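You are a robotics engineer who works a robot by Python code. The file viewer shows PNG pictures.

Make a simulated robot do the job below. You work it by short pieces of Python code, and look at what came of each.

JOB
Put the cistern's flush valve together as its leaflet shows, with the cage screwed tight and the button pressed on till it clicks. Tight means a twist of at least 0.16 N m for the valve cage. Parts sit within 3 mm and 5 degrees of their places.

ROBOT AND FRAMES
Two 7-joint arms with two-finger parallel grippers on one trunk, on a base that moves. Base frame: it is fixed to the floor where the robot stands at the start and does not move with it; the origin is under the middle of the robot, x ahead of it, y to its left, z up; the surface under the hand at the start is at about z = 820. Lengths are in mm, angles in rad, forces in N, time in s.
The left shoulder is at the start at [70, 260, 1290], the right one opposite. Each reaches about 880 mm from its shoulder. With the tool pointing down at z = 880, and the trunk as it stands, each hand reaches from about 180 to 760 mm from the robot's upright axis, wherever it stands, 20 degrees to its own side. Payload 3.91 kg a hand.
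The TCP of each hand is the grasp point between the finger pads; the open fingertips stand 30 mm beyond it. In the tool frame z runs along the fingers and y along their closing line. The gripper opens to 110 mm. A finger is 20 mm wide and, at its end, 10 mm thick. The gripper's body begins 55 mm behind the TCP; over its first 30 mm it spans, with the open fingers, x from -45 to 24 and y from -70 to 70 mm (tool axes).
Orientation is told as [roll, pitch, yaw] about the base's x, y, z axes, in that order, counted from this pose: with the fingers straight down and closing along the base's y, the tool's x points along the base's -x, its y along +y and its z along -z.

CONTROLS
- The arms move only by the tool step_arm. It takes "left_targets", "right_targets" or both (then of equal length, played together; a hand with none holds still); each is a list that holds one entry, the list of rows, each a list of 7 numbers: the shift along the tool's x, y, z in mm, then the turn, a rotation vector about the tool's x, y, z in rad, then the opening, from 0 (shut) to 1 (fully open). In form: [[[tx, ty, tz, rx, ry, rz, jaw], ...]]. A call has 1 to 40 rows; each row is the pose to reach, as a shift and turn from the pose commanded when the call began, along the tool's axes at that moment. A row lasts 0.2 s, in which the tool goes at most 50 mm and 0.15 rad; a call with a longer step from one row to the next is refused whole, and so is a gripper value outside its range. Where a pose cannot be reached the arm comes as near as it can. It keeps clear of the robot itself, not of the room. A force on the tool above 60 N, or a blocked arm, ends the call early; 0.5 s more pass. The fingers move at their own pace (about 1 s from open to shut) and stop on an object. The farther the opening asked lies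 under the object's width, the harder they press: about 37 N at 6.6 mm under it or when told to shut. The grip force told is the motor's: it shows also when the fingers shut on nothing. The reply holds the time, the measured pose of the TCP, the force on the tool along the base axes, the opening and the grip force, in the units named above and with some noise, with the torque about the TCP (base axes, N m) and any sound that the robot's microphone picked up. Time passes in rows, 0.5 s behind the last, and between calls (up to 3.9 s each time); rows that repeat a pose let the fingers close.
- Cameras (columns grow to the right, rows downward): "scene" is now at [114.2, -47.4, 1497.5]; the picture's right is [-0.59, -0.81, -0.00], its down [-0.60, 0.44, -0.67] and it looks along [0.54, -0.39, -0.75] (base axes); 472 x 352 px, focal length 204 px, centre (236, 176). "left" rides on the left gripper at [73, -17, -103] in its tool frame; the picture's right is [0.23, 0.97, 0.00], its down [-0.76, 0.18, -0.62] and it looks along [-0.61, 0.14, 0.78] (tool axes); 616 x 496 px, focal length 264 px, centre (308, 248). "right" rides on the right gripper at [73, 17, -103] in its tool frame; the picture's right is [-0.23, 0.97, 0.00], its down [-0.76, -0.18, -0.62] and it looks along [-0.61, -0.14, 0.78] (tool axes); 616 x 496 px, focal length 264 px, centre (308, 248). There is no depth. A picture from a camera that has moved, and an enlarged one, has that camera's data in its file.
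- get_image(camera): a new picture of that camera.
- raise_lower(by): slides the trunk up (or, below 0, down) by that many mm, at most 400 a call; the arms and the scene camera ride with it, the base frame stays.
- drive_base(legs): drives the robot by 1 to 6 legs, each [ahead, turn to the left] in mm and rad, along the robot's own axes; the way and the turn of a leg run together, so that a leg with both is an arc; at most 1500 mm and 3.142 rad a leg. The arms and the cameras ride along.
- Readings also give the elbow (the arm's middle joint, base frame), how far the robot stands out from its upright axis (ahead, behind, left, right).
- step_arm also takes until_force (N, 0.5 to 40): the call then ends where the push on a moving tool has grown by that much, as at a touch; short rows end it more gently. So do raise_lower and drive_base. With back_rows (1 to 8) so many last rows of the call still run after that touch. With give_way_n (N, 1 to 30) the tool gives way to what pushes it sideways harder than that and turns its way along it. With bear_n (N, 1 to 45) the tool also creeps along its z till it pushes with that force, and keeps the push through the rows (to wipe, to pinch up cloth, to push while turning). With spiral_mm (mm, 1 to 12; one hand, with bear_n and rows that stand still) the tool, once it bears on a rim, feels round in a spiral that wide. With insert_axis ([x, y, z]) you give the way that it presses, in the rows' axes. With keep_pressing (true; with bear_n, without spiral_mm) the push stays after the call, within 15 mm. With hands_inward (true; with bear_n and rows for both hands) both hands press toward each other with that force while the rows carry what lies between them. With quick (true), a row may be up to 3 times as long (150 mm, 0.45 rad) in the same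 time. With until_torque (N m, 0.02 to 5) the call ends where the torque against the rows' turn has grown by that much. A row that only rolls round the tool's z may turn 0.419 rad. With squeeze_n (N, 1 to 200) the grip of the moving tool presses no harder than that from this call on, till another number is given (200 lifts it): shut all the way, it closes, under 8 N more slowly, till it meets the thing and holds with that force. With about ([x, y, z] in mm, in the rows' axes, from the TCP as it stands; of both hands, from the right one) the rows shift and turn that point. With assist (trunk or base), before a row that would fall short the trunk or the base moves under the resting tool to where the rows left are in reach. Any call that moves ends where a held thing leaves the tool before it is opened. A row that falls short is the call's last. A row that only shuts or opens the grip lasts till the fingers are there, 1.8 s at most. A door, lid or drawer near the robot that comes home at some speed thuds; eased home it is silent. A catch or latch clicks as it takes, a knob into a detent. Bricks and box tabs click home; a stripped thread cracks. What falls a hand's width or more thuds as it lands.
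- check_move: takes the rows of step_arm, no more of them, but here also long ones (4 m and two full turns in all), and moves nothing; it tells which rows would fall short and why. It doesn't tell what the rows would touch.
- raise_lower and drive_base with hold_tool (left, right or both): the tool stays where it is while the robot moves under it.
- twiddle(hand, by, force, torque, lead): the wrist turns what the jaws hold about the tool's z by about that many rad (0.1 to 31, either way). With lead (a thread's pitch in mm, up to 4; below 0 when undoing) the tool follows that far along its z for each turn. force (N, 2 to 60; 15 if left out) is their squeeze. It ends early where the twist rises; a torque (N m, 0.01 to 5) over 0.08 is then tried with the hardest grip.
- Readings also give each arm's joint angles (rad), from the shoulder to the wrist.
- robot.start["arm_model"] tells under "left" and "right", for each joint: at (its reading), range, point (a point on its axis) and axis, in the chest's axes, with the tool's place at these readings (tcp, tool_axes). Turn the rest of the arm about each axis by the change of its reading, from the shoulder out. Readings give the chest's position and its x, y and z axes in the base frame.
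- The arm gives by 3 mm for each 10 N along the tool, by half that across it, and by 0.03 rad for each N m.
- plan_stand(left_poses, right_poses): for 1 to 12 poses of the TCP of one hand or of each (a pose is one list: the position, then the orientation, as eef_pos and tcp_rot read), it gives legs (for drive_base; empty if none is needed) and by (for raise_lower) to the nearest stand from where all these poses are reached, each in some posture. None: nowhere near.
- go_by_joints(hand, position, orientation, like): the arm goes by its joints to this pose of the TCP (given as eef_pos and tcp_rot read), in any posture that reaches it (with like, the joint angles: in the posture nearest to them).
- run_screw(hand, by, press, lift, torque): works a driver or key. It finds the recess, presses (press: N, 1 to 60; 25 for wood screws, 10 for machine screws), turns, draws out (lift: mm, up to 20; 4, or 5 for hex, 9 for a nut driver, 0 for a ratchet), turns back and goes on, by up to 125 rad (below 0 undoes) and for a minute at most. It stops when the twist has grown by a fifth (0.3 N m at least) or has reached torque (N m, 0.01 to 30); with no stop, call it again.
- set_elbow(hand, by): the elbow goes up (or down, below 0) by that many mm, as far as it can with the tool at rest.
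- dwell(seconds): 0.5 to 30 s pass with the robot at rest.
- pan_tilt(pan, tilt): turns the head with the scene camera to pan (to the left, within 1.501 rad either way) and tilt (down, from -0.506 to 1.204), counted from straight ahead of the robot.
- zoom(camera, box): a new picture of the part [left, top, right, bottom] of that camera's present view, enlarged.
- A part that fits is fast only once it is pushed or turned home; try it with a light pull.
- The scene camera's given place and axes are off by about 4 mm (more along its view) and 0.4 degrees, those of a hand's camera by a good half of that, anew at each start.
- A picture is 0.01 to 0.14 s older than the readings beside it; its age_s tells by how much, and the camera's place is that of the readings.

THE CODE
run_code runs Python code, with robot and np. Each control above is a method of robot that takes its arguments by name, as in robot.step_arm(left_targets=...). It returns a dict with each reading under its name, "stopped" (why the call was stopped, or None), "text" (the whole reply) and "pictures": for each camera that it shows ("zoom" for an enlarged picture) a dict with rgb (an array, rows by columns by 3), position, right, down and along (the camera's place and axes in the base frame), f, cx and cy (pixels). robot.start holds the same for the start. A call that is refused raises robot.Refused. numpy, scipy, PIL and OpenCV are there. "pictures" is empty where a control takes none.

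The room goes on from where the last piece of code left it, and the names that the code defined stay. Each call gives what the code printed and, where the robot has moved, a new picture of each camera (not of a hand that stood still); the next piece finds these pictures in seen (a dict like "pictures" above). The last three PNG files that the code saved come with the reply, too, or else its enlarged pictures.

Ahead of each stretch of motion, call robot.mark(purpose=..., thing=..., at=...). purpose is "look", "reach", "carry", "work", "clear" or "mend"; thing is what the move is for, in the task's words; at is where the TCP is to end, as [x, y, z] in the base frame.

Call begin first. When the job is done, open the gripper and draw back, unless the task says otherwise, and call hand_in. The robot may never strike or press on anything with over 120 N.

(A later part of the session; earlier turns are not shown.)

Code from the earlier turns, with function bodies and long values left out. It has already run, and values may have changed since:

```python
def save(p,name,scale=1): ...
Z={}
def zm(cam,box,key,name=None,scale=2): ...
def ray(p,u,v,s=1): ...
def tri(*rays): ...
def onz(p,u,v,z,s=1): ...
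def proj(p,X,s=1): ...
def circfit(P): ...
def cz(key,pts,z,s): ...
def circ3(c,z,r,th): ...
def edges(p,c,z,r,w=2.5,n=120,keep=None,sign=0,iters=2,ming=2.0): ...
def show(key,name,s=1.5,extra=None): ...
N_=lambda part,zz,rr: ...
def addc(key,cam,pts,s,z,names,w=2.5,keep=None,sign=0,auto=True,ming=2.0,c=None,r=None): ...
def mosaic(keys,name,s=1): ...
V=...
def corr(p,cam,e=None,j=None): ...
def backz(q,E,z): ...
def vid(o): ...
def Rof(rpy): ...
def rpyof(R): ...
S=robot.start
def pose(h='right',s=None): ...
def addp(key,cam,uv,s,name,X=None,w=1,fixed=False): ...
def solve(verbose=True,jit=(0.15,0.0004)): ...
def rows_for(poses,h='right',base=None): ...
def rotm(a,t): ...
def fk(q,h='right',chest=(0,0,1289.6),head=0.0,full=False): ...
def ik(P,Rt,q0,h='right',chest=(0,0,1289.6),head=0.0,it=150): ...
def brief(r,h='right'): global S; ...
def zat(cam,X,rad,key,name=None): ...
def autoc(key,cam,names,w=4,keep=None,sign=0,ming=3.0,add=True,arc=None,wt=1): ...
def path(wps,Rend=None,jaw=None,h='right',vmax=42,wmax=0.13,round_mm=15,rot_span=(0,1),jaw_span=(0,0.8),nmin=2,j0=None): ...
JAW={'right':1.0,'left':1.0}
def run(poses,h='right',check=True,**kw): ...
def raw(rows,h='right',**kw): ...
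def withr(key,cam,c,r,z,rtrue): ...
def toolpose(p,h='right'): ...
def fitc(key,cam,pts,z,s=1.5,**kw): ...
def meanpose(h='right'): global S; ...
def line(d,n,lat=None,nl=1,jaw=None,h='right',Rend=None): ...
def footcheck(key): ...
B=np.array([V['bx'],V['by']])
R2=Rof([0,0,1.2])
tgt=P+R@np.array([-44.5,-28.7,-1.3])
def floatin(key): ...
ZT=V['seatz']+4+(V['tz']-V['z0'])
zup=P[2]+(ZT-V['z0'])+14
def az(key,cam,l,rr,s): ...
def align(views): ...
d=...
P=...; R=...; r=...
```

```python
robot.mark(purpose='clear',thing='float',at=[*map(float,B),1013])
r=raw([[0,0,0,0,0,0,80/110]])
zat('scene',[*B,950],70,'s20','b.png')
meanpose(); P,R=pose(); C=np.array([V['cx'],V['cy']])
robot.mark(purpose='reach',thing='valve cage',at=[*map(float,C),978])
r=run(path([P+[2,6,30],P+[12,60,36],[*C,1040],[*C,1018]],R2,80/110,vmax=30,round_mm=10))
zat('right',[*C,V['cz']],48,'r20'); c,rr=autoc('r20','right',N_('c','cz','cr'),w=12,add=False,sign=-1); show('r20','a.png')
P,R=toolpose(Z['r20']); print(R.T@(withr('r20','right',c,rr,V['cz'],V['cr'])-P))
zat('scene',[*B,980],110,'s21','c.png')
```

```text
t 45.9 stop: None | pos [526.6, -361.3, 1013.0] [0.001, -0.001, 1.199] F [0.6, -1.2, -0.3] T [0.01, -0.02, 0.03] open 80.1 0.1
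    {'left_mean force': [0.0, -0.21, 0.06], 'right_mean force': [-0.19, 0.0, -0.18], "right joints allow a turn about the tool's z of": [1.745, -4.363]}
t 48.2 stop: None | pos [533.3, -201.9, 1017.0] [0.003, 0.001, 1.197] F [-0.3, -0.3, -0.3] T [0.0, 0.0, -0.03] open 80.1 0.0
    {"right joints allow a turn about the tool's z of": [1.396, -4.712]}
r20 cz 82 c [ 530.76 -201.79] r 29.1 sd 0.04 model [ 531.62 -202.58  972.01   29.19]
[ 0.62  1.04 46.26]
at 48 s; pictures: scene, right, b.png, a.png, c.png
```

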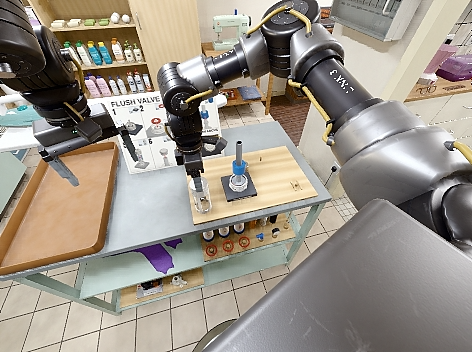

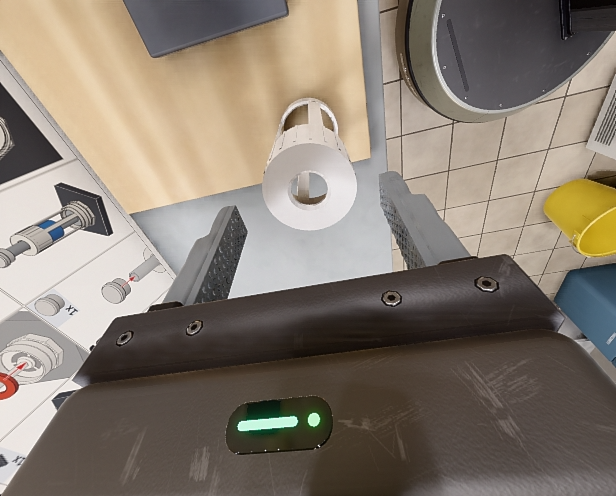

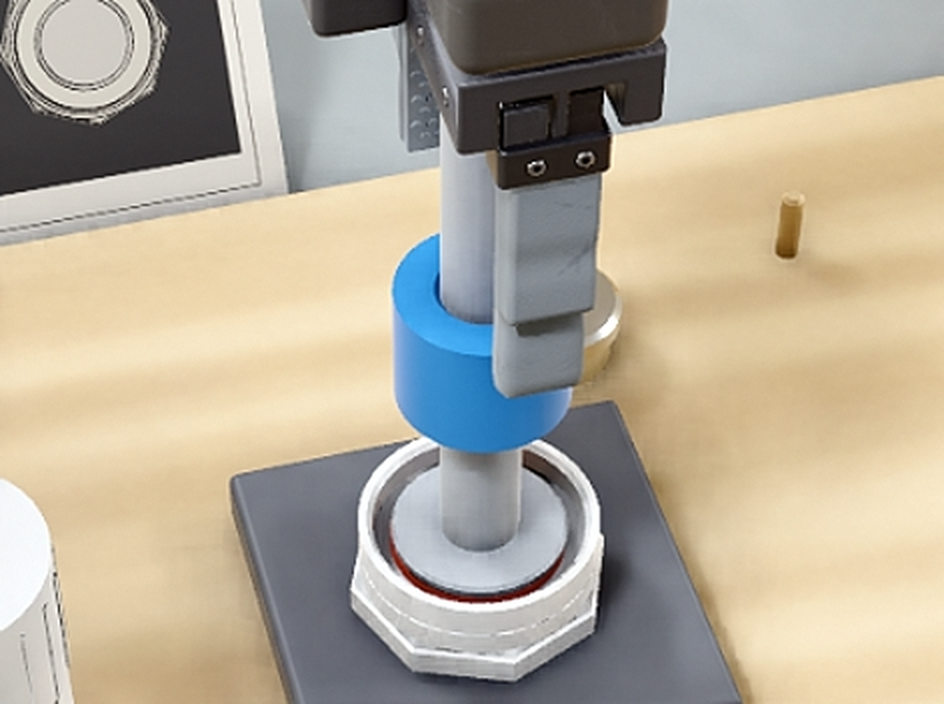

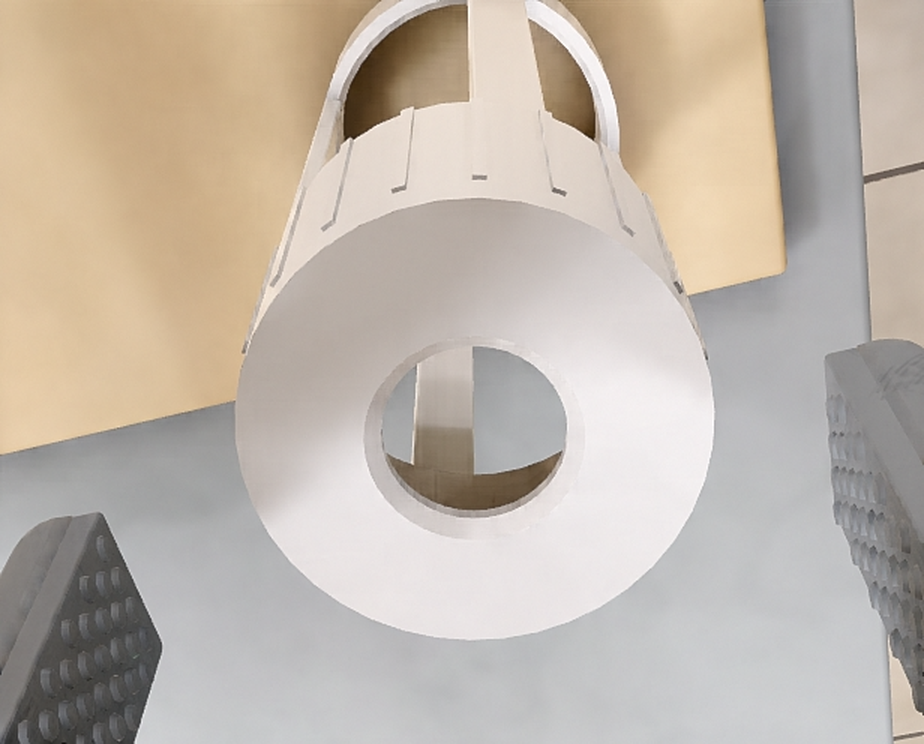

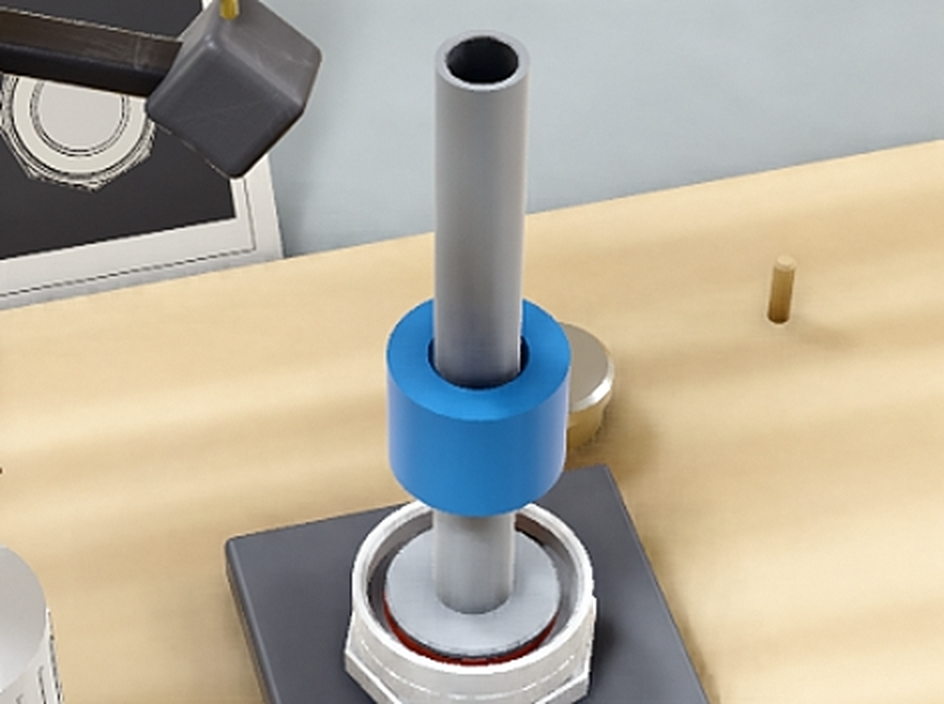

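```python
fitc('s21','scene',[(387,357),(571,357),(480,418),(430,299),(530,302)],969.5,s=2,w=2,ming=8)
fitc('s21','scene',[(351,585),(594,585),(472,685),(395,516),(550,518)],V['rimz'],s=2,w=2,sign=-1,ming=10)
fitc('s21','scene',[(445,61),(482,36),(518,61),(482,84)],ZT,s=2,w=1.5,sign=1,ming=10)
meanpose(); P,R=pose()
r=run(path([P+R@np.array([0.7,1.0,40])],R,80/110,vmax=16))
def cagein(key):
    P,R=pose(); zat('right',P+R@np.array([0,0,6]),45,key); P,R=toolpose(Z[key]); X=P+R@np.array([0,0,6]); V.update(hx=X[0],hy=X[1],hz=X[2])
    c,rr=autoc(key,'right',('hx','hy','hz','cr'),w=12,add=False); X=withr(key,'right',c,rr,V['hz'],V['cr']); show(key,'a.png',extra=proj(corr(Z[key],'right'),circ3(X[:2],X[2],V['cr'],np.linspace(0,6.28,60))))
    print('cage in tool',R.T@(X-P)); return R.T@(X-P)
ct=cagein('r21')
```

```text
hand [ 528.33 -362.31] 23.3 0.21 auto 98 [ 527.98 -361.99] 23.48 0.08
 hand [ 525.82 -359.64] 34.15 0.29 auto 59 [ 527.97 -361.36] 33.58 0.09
 hand [ 528.31 -361.63] 8.53 0.13 auto 106 [ 527.78 -361.49] 8.37 0.08
t 49.4 stop: None | pos [531.6, -203.1, 977.5] [0.003, 0.001, 1.197] F [-0.3, 0.5, 0.5] T [0.01, -0.02, -0.01] open 80.1 0.1
    {"right joints allow a turn about the tool's z of": [1.396, -4.712]}
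r21 hz 117 c [ 530.23 -201.99] r 28.89 sd 0.04 model [ 530.82 -202.4   973.2    29.19]
cage in tool [-0.94  0.53  7.14]
at 49 s; pictures: scene, right, a.png
```

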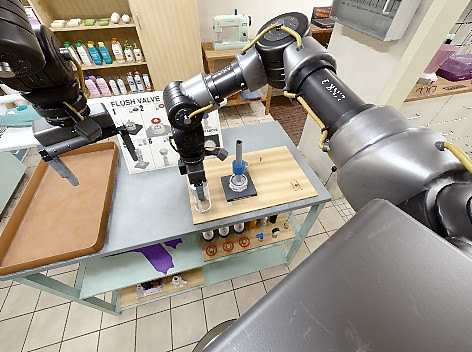

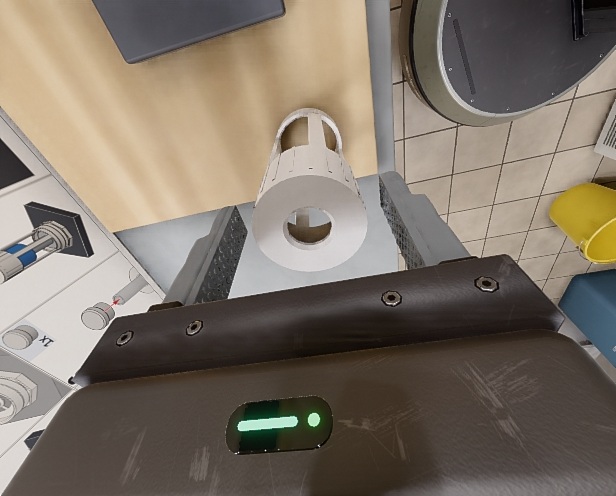

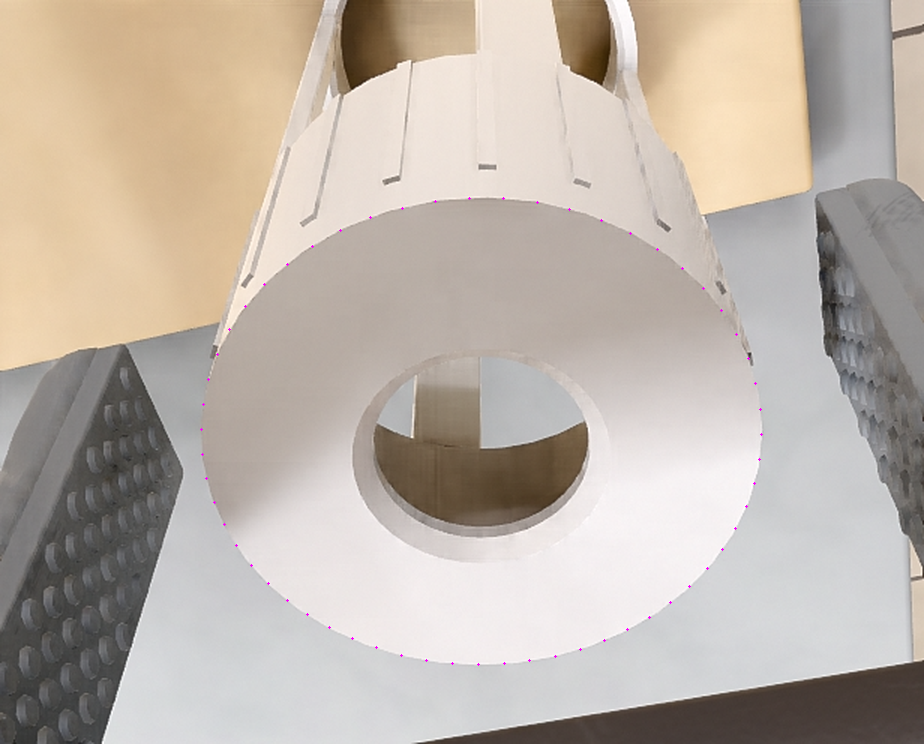

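```python
r=raw([[-0.8,0.4,0,0,0,0,70/110],[-0.8,0.4,0,0,0,0,0]],squeeze_n=25)
assert 54<r['right_opening']<61
meanpose(); P,R=pose(); z_c_pick=P[2]; zup=P[2]+(ZT-V['z0'])+16; print(z_c_pick)
robot.mark(purpose='carry',thing='valve cage',at=[*map(float,B),float(z_c_pick+46)])
r=run(path([P+[0,0,70],[530,-270,zup],[*B,zup+3],[*B,zup-75]],R,0,vmax=36,round_mm=10))
ct=cagein('r22')
zat('right',[*B,1020],55,'r23','b.png'); zat('scene',[*B,1050],110,'s23','c.png')
```

```text
t 51.2 stop: None | pos [532.5, -201.2, 977.8] [0.005, 0.001, 1.197] F [-0.3, 0.4, 0.1] T [-0.04, 0.01, 0.01] open 57.5 21.7
    {"right joints allow a turn about the tool's z of": [1.396, -4.712]}
978.4022372799791
t 54.4 stop: None | pos [528.1, -361.3, 1152.1] [0.005, -0.001, 1.197] F [0.4, 0.0, -0.2] T [0.01, 0.0, -0.02] open 57.4 21.8
    {"right joints allow a turn about the tool's z of": [1.745, -4.363]}
r22 hz 110 c [ 526.22 -361.42] r 29.04 sd 0.05 model [ 526.74 -360.65 1146.23   29.19]
cage in tool [0.53 0.12 6.57]
at 54 s; pictures: scene, right, a.png, b.png, c.png
```

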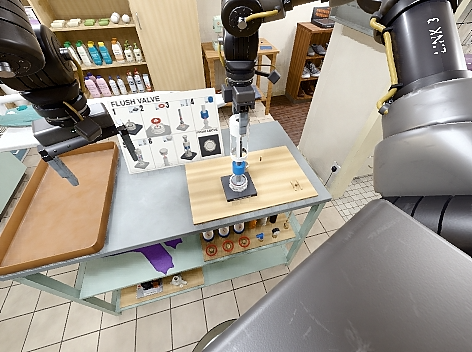

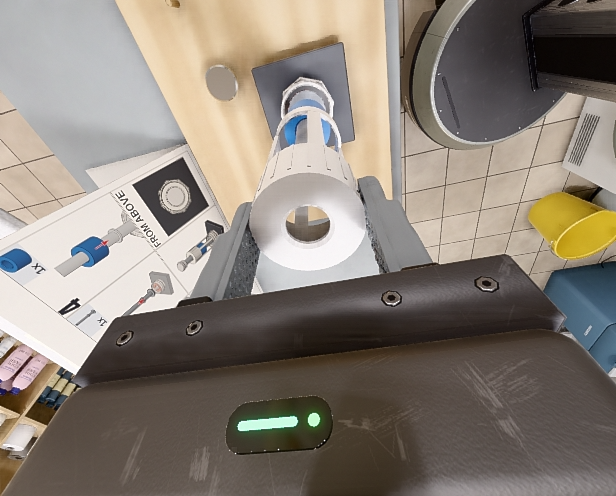

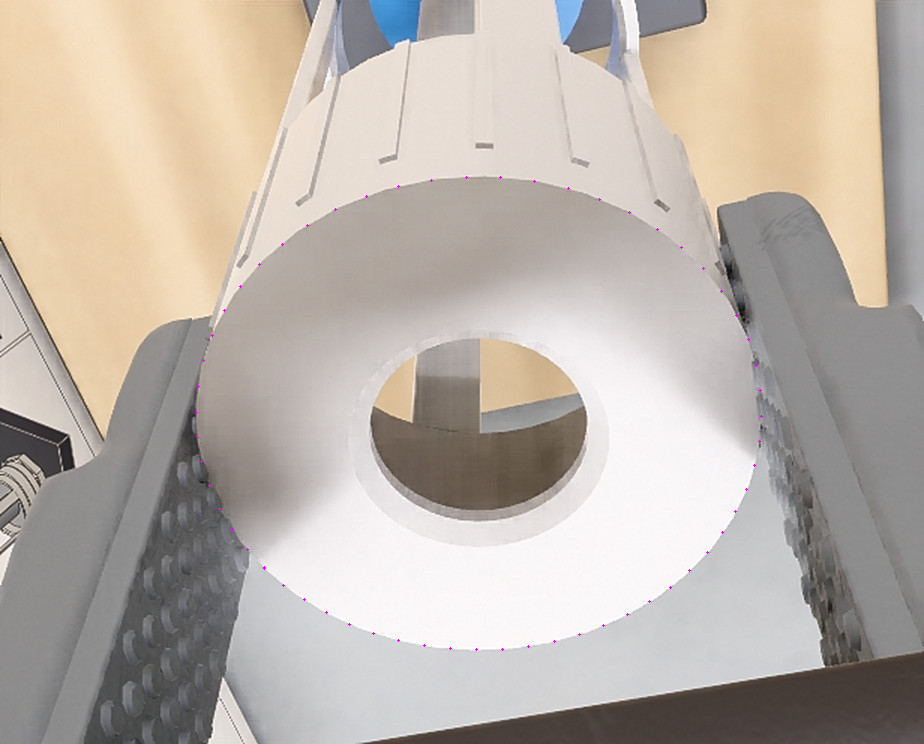

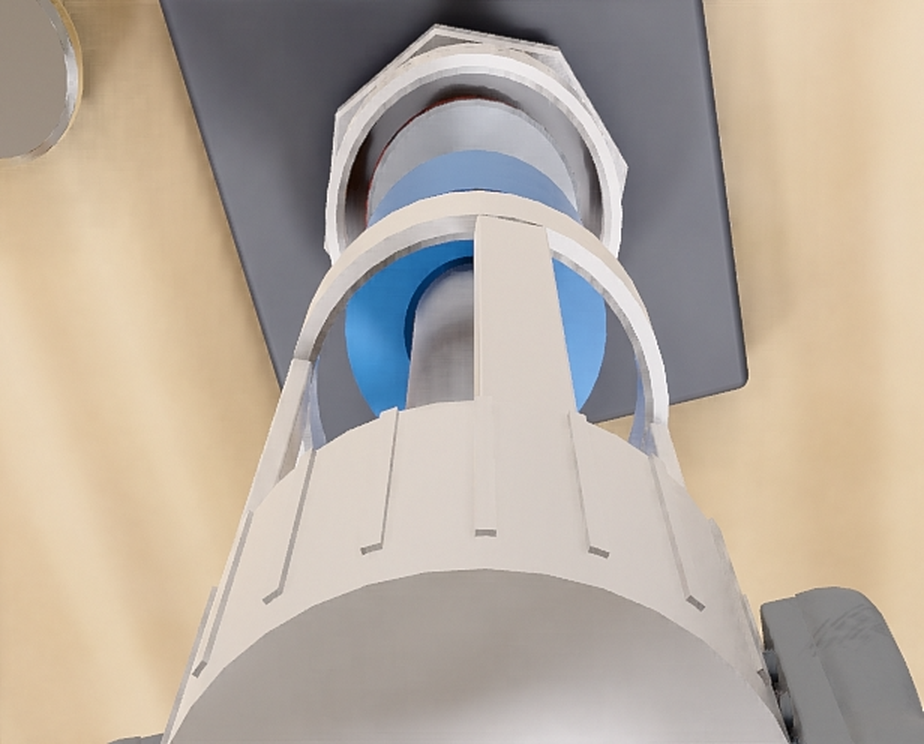

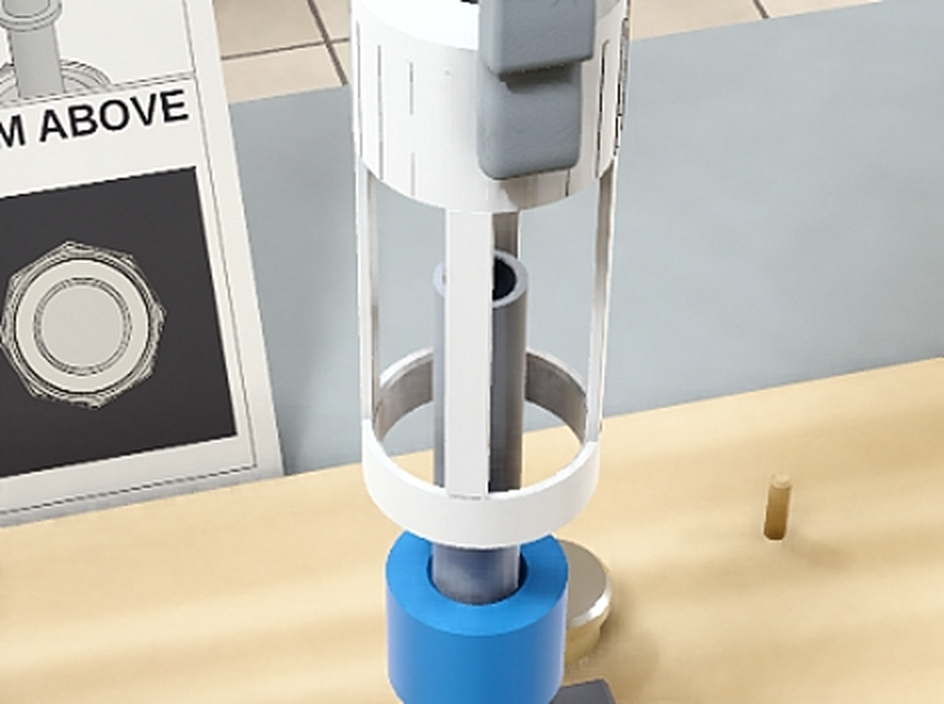

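```python
P,R=toolpose(Z['r23']); ztop=P[2]-6.6; HC=V['cz']-V['z0']; print(P,rpyof(R),HC)
E1,c1,r1=fitc('r23','right',[(329,215),(345,145),(400,77),(475,54),(560,82),(612,165),(620,255),(331,262)],V['rimz'],w=2,sign=-1,ming=6)
E2,c2,r2=fitc('r23','right',[(310,305),(335,260),(400,207),(480,190),(560,210),(620,262),(655,335)],ztop-HC,w=2,ming=15,keep=lambda u:u[1]*1.5<300)
E3,c3,r3=fitc('r23','right',[(345,325),(352,370),(377,415),(606,330),(599,372),(582,406),(605,300)],969.5,w=2,ming=25,keep=lambda u:300<u[1]*1.5<410)
show('r23','a.png',extra=np.r_[E1,E2,E3])
print('ring->rim',c1-c2,'top->rim',c1-np.array([526.4,-361.0]))
p=zat('scene',[*B,1075],75,'s24','b.png')
align([('s23','scene',2,((362,440),(600,440)),((434,285),(527,285))),('s23','scene',2,((354,120),(620,120)),((434,285),(527,285)))])
```

```text
[ 526.77 -360.66 1152.23] [0.  0.  1.2] 140.8064605922034
 hand [ 526.6  -360.22] 33.3 0.36 auto 57 [ 526.82 -360.5 ] 33.42 0.07
 hand [ 526.06 -361.02] 29.29 0.06 auto 37 [ 526.14 -361.  ] 29.18 0.05
 hand [ 526.18 -361.06] 23.47 0.06 auto 32 [ 526.37 -360.76] 23.42 0.04
ring->rim [0.67 0.5 ] top->rim [0.42 0.5 ]
s23 off 0.71 radii 29.1 10.79
s23 off 0.81 radii 29.18 10.79
at 54 s; pictures: a.png, b.png
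```

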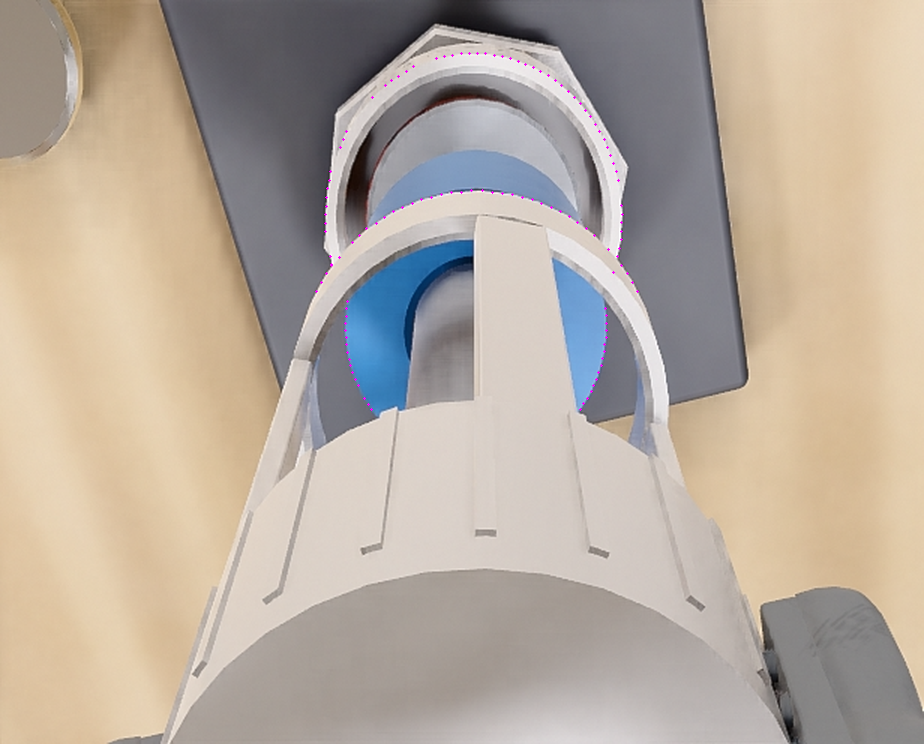

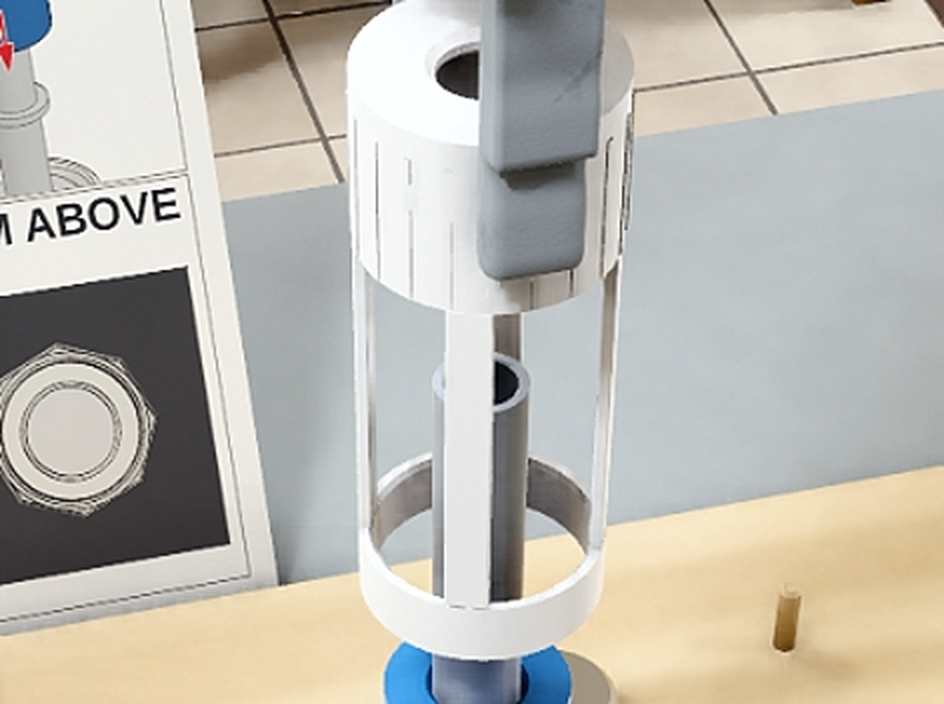

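```python
S['right_tcp_rot']=(np.array(S['right_tcp_rot'])+rpyof(toolpose(Z['r23'])[1])*[1,1,0]+[0,0,S['right_tcp_rot'][2]])/2
r=run(line([0,0,-118],24,lat=[0.5,0.45],nl=2),until_force=4)
zat('right',[*B,885],48,'r24','b.png'); zat('scene',[*B,900],60,'s25','c.png')
```

```text
t 59.6 stop: None | pos [529.3, -361.8, 1034.8] [0.005, 0.001, 1.197] F [-0.3, 0.8, -0.5] T [0.02, 0.01, -0.02] open 57.4 21.6
    {"right joints allow a turn about the tool's z of": [1.745, -4.363]}
at 60 s; pictures: scene, right, b.png, c.png
```

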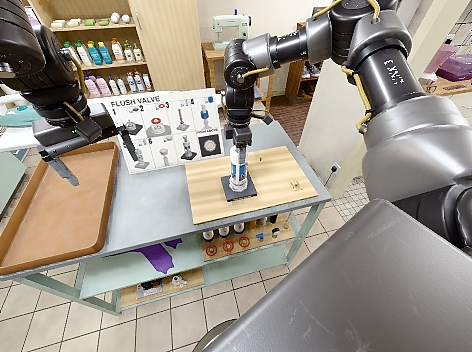

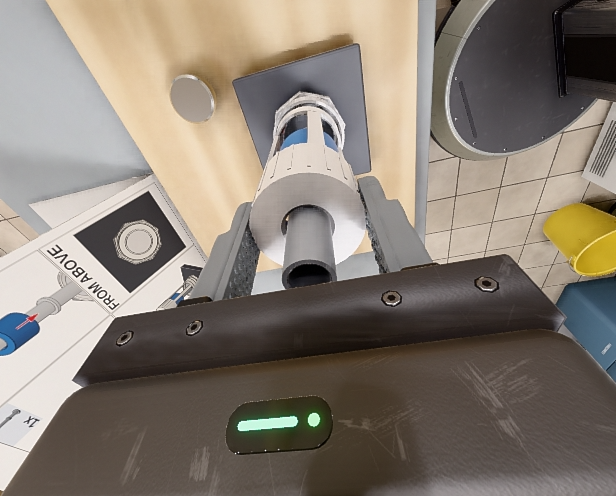

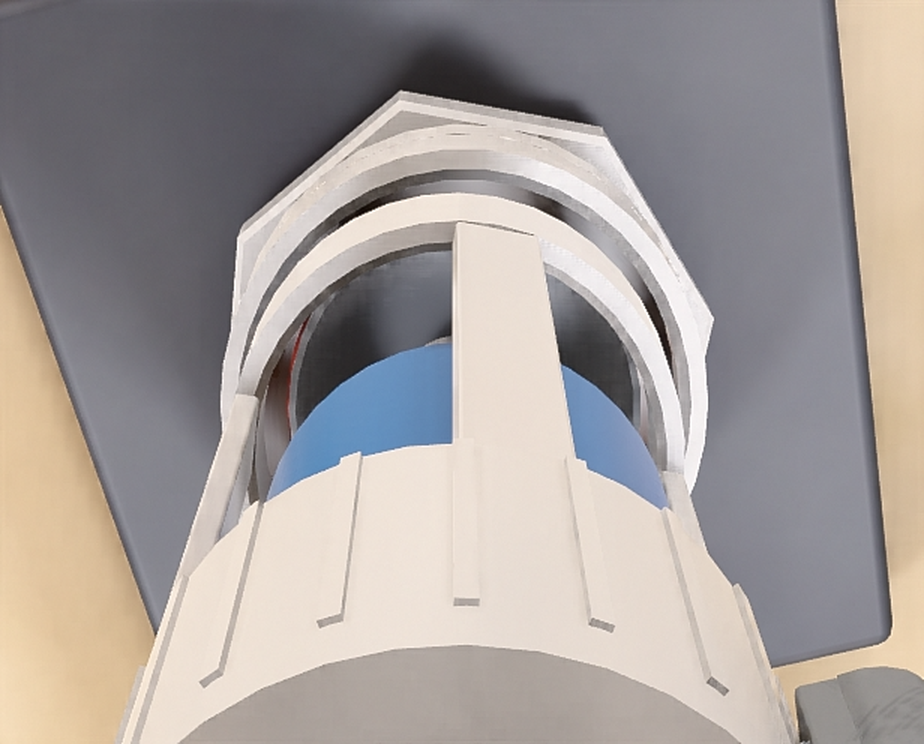

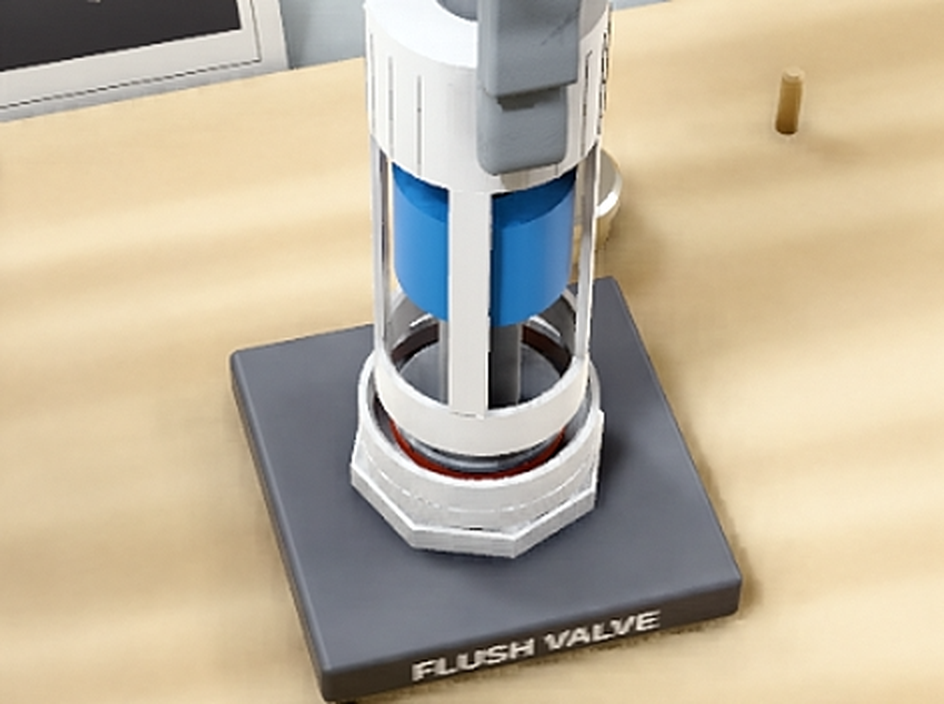

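```python
P,R=toolpose(Z['r24']); ztop=P[2]-6.6; print(P,rpyof(R)*1000)
E1,c1,r1=fitc('r24','right',[(221,400),(240,310),(340,182),(465,146),(590,184),(680,285),(709,400),(692,492)],V['rimz'],w=2,ming=10)
E2,c2,r2=fitc('r24','right',[(243,385),(270,310),(360,220),(465,193),(570,222),(650,300),(681,400)],ztop-HC,w=2,ming=15,keep=lambda u:u[1]*1.5<350)
print('ring->rim',c1-c2); show('r24','a.png',extra=np.r_[E1,E2])
align([('s25','scene',2,((375,385),(589,385)),((357,395),(603,395)))])
d=np.clip(c1-c2,-1.2,1.2)
r=run(line([0,0,-17],10,lat=d,nl=2),until_force=4)
zat('right',[*B,885],48,'r25','b.png'); zat('scene',[*B,900],60,'s26','c.png'); print(toolpose(Z['r25'])[0])
```

```text
[ 530.24 -360.58 1035.43] [   5.67    1.26 1194.99]
 hand [ 528.61 -360.02] 33.44 0.15 auto 48 [ 528.83 -359.86] 33.5 0.05
 hand [ 529.13 -360.09] 29.74 0.08 auto 32 [ 529.59 -360.3 ] 29.86 0.11
ring->rim [-0.76  0.43]
s25 off 0.52 radii 29.46 33.98
t 61.7 stop: stopped in row 8 (right hand): the force on the tool changed by as much as was asked; the commanded pose now lies on the row's line, as far along as the tool got | pos [528.5, -360.1, 1022.7] [0.005, 0.001, 1.197] F [-0.4, 1.4, -0.3] T [0.01, 0.04, -0.02] open 57.4 21.5
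    {"right joints allow a turn about the tool's z of": [1.745, -4.363], 'stopped in row 8 (right hand)': "the force on the tool changed by as much as was asked; the commanded pose now lies on the row's line, as far along as the tool got"}
[ 527.12 -359.96 1024.93]
at 62 s; pictures: scene, right, a.png, b.png, c.png
```

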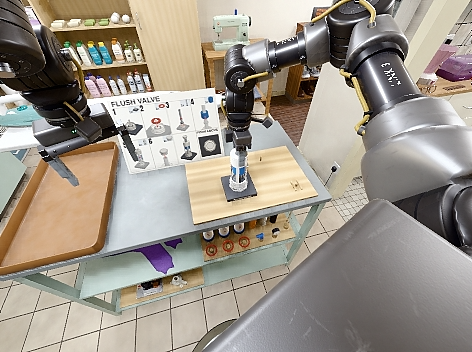

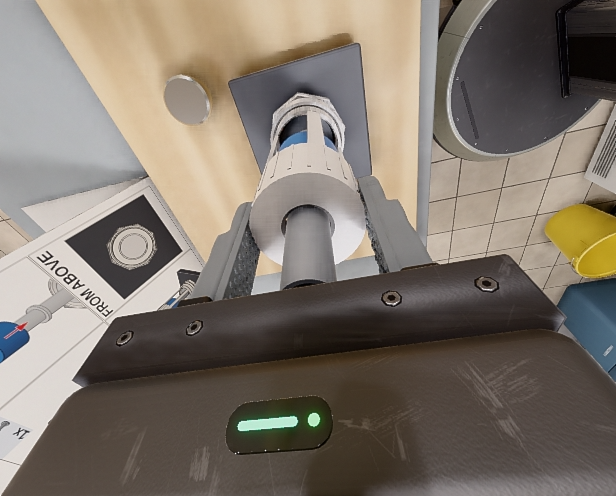

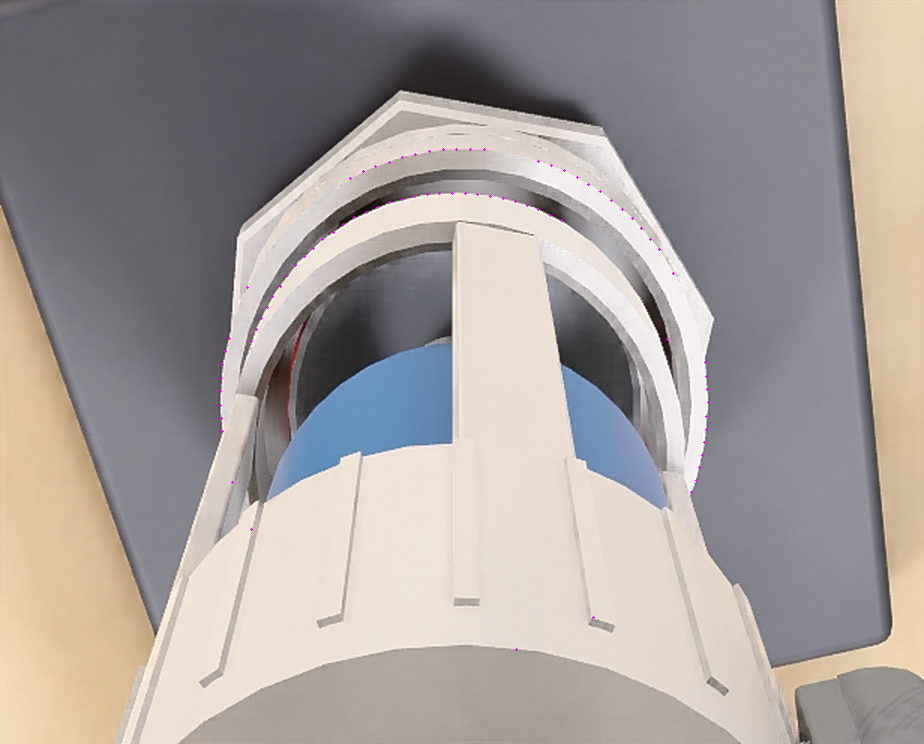

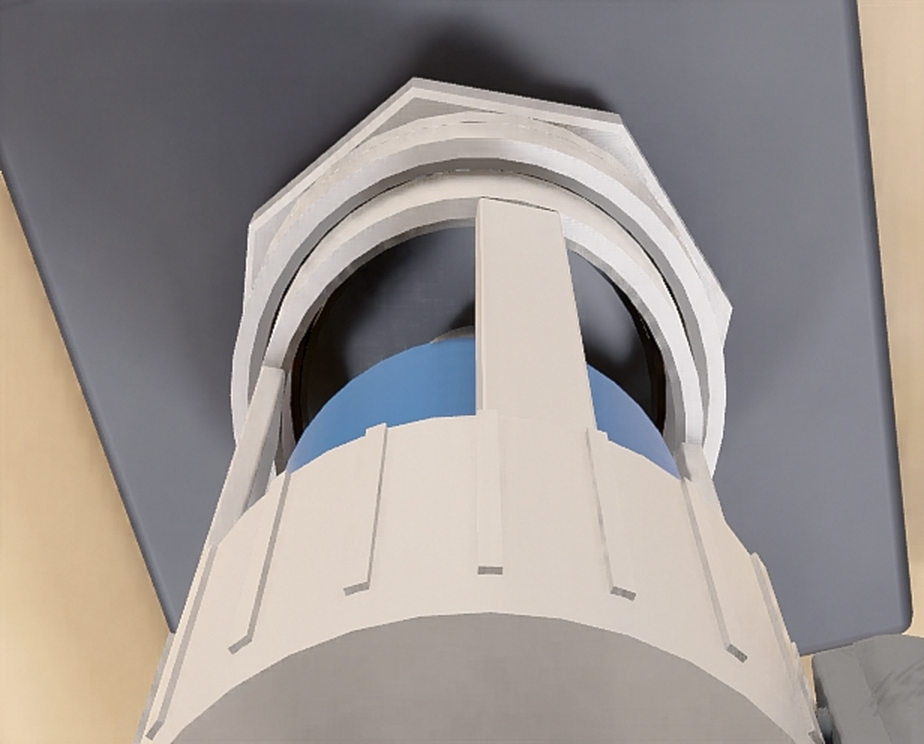

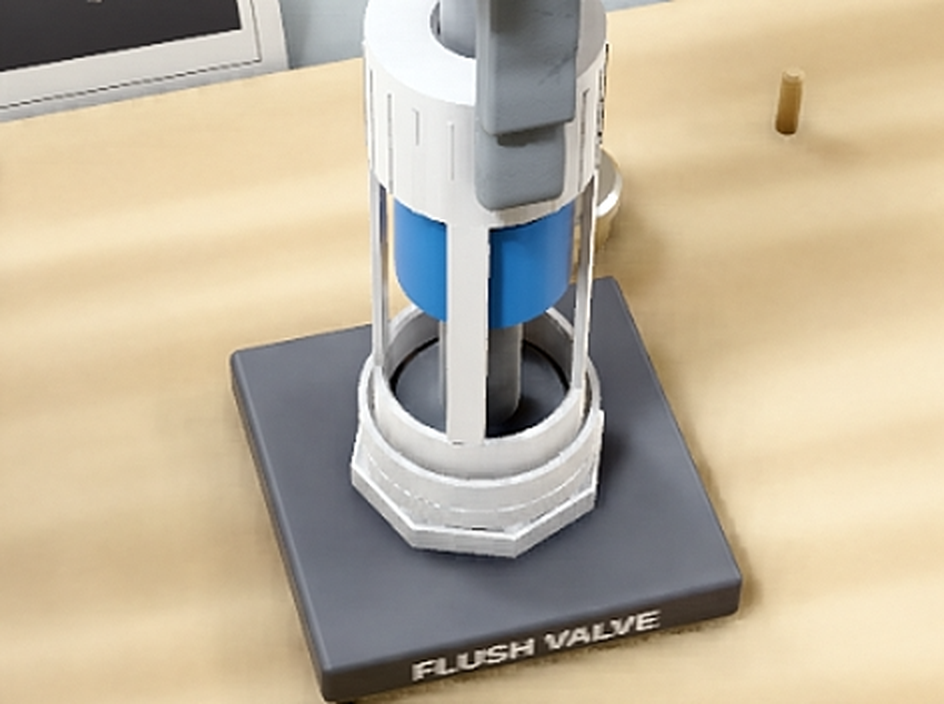

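```python
robot.mark(purpose='work',thing='valve cage',at=[*map(float,B),1018])
ang=[0.08,0.22,0.42,0.62,0.82,1.02,1.22,1.42,1.56,1.62]
r=raw([[0,0,0,0,0,a,0] for a in ang],bear_n=5,until_torque=0.2)
zat('right',[*B,885],70,'r26','b.png'); zat('scene',[*B,900],60,'s27','c.png'); print(toolpose(Z['r26'])[0])
```

```text
t 64.1 stop: None | pos [528.2, -361.8, 1023.3] [0.001, 0.001, -0.421] F [2.9, -0.8, 3.3] T [0.21, -0.14, 0.04] open 57.4 21.5
    {"right joints allow a turn about the tool's z of": [0.0, -5.934]}
[ 530.08 -362.91 1023.57]
at 64 s; pictures: scene, right, b.png, c.png
```

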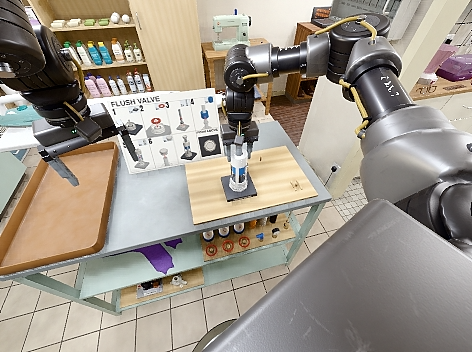

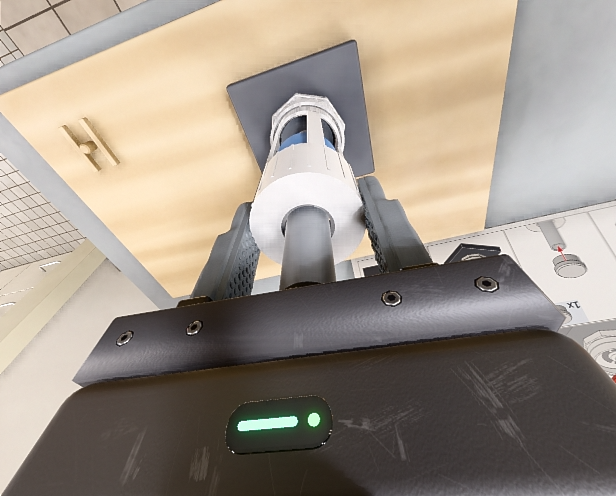

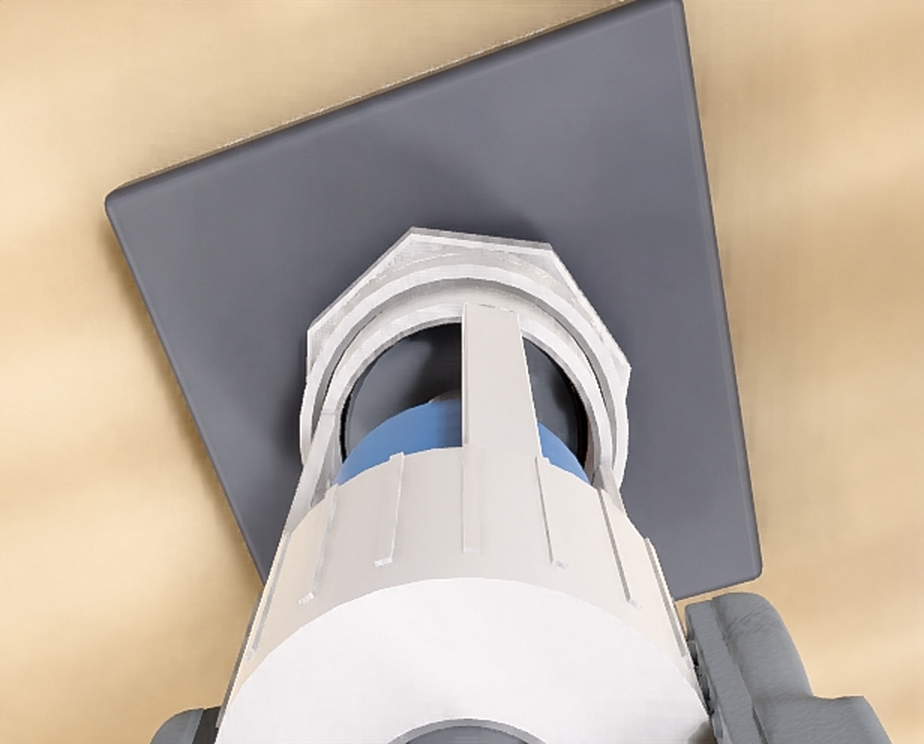

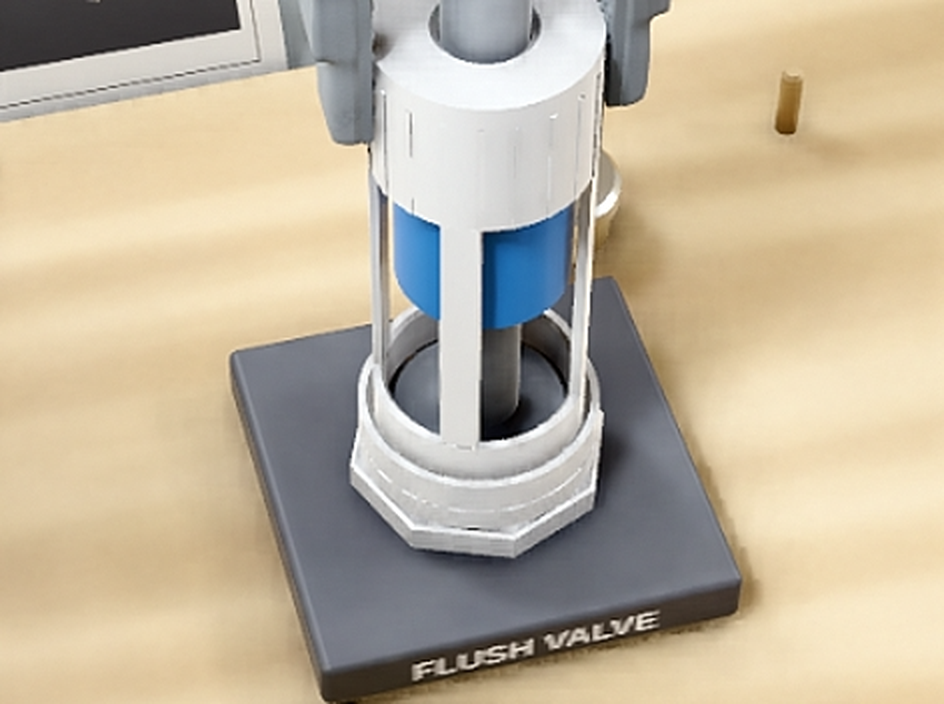

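```python
r=robot.twiddle(hand='right',by=5.5,force=12,torque=0.25,lead=3.2); brief(r); JAW['right']=r['right_opening']/110
print(r['text'][-500:])
zat('right',[*B,885],70,'r27','b.png'); zat('scene',[*B,900],60,'s28','c.png'); print(toolpose(Z['r27'])[0])
```

```text
t 80.8 stop: None | pos [528.3, -362.0, 1019.7] [0.011, 0.002, 0.354] F [0.3, 0.4, 0.9] T [0.02, -0.01, -0.02] open 72.5 0.0
    {'left_mean force': [-0.02, -0.51, -0.28], 'right_mean force': [-0.23, 0.63, -1.54], 'fingers rolled': 5.498, 'strokes': 3}
wrist_torque: [0.02, -0.01, -0.02]
right_opening: 72.5
right_grasp_force: 0.0
right_joint angles: [1.677, 0.815, -1.747, 1.684, -1.463, 0.07, 2.082]
right_elbow: [351.6, -512.8, 1309.7]
trunk travel left (down, up): [-795.0, 145.0]
robot x, y, heading: [-1.8, -0.3, 0.004]
stands out: [583.0, 284.0, 326.0, 590.0]
chest position: [-1.7, -1.2, 1285.0]
chest axes: [[1.0, -0.0001, -0.0001], [0.0001, 1.0, 0.0002], [0.0001, -0.0002, 1.0]]
head pan, tilt: [-0.634, 0.843]
fingers rolled: 5.498
strokes: 3
[ 527.56 -361.87 1019.28]
at 81 s; pictures: scene, right, b.png, c.png
```

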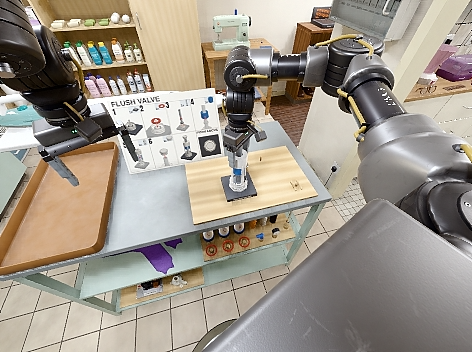

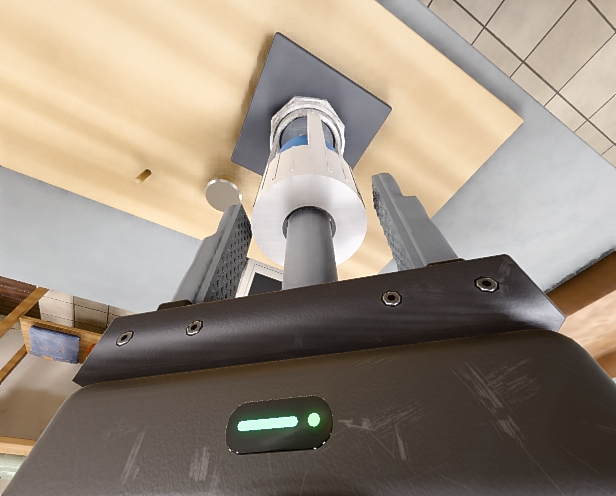

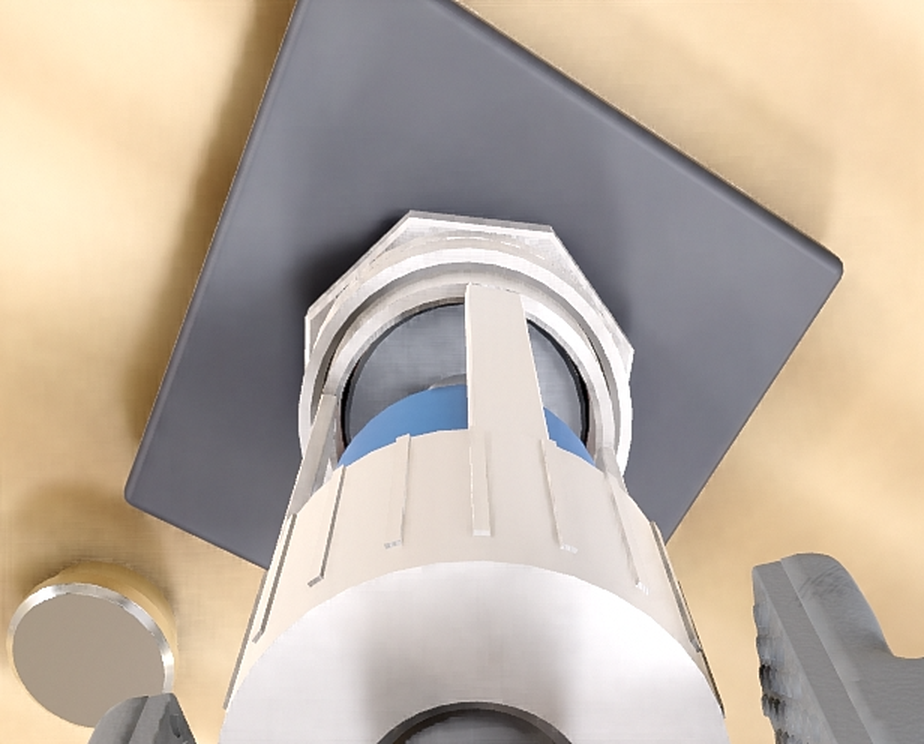

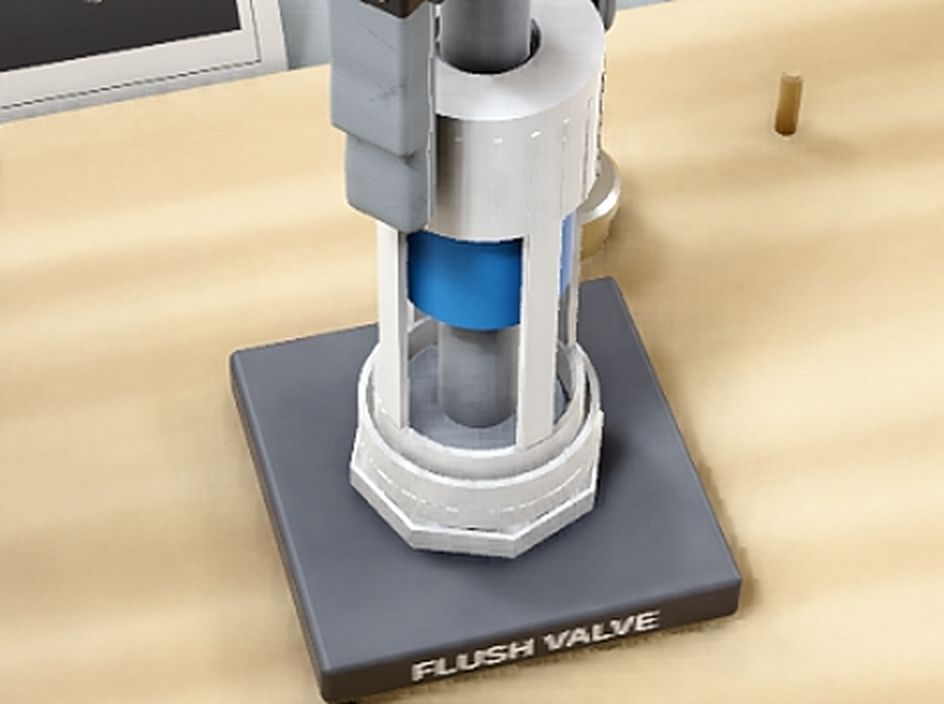

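```python
r=robot.twiddle(hand='right',by=3.9,force=12,torque=0.25,lead=3.0); brief(r); JAW['right']=r['right_opening']/110
print(r['text'][-300:])
zat('right',[*B,885],70,'r28','b.png'); zat('scene',[*B,900],60,'s29','c.png'); print(toolpose(Z['r28'])[0])
```

```text
t 96.0 stop: the twist at the wrist rose to the torque asked for | pos [528.9, -360.8, 1018.3] [-0.005, -0.003, 2.424] F [0.9, 0.6, -0.3] T [-0.01, 0.02, 0.04] open 72.0 0.0
    {'left_mean force': [0.15, -0.18, -0.46], 'right_mean force': [-0.46, 0.24, 0.14], 'fingers rolled': 2.094, 'strokes': 3}
-1.8, -0.3, 0.004]
stands out: [595.0, 284.0, 326.0, 591.0]
chest position: [-1.5, -1.3, 1284.9]
chest axes: [[1.0, 0.0, -0.0003], [0.0, 1.0, 0.0003], [0.0003, -0.0003, 1.0]]
head pan, tilt: [-0.634, 0.843]
fingers rolled: 2.094
strokes: 3
stopped: the twist at the wrist rose to the torque asked for
[ 526.08 -361.98 1018.15]
at 96 s; pictures: scene, right, b.png, c.png
```

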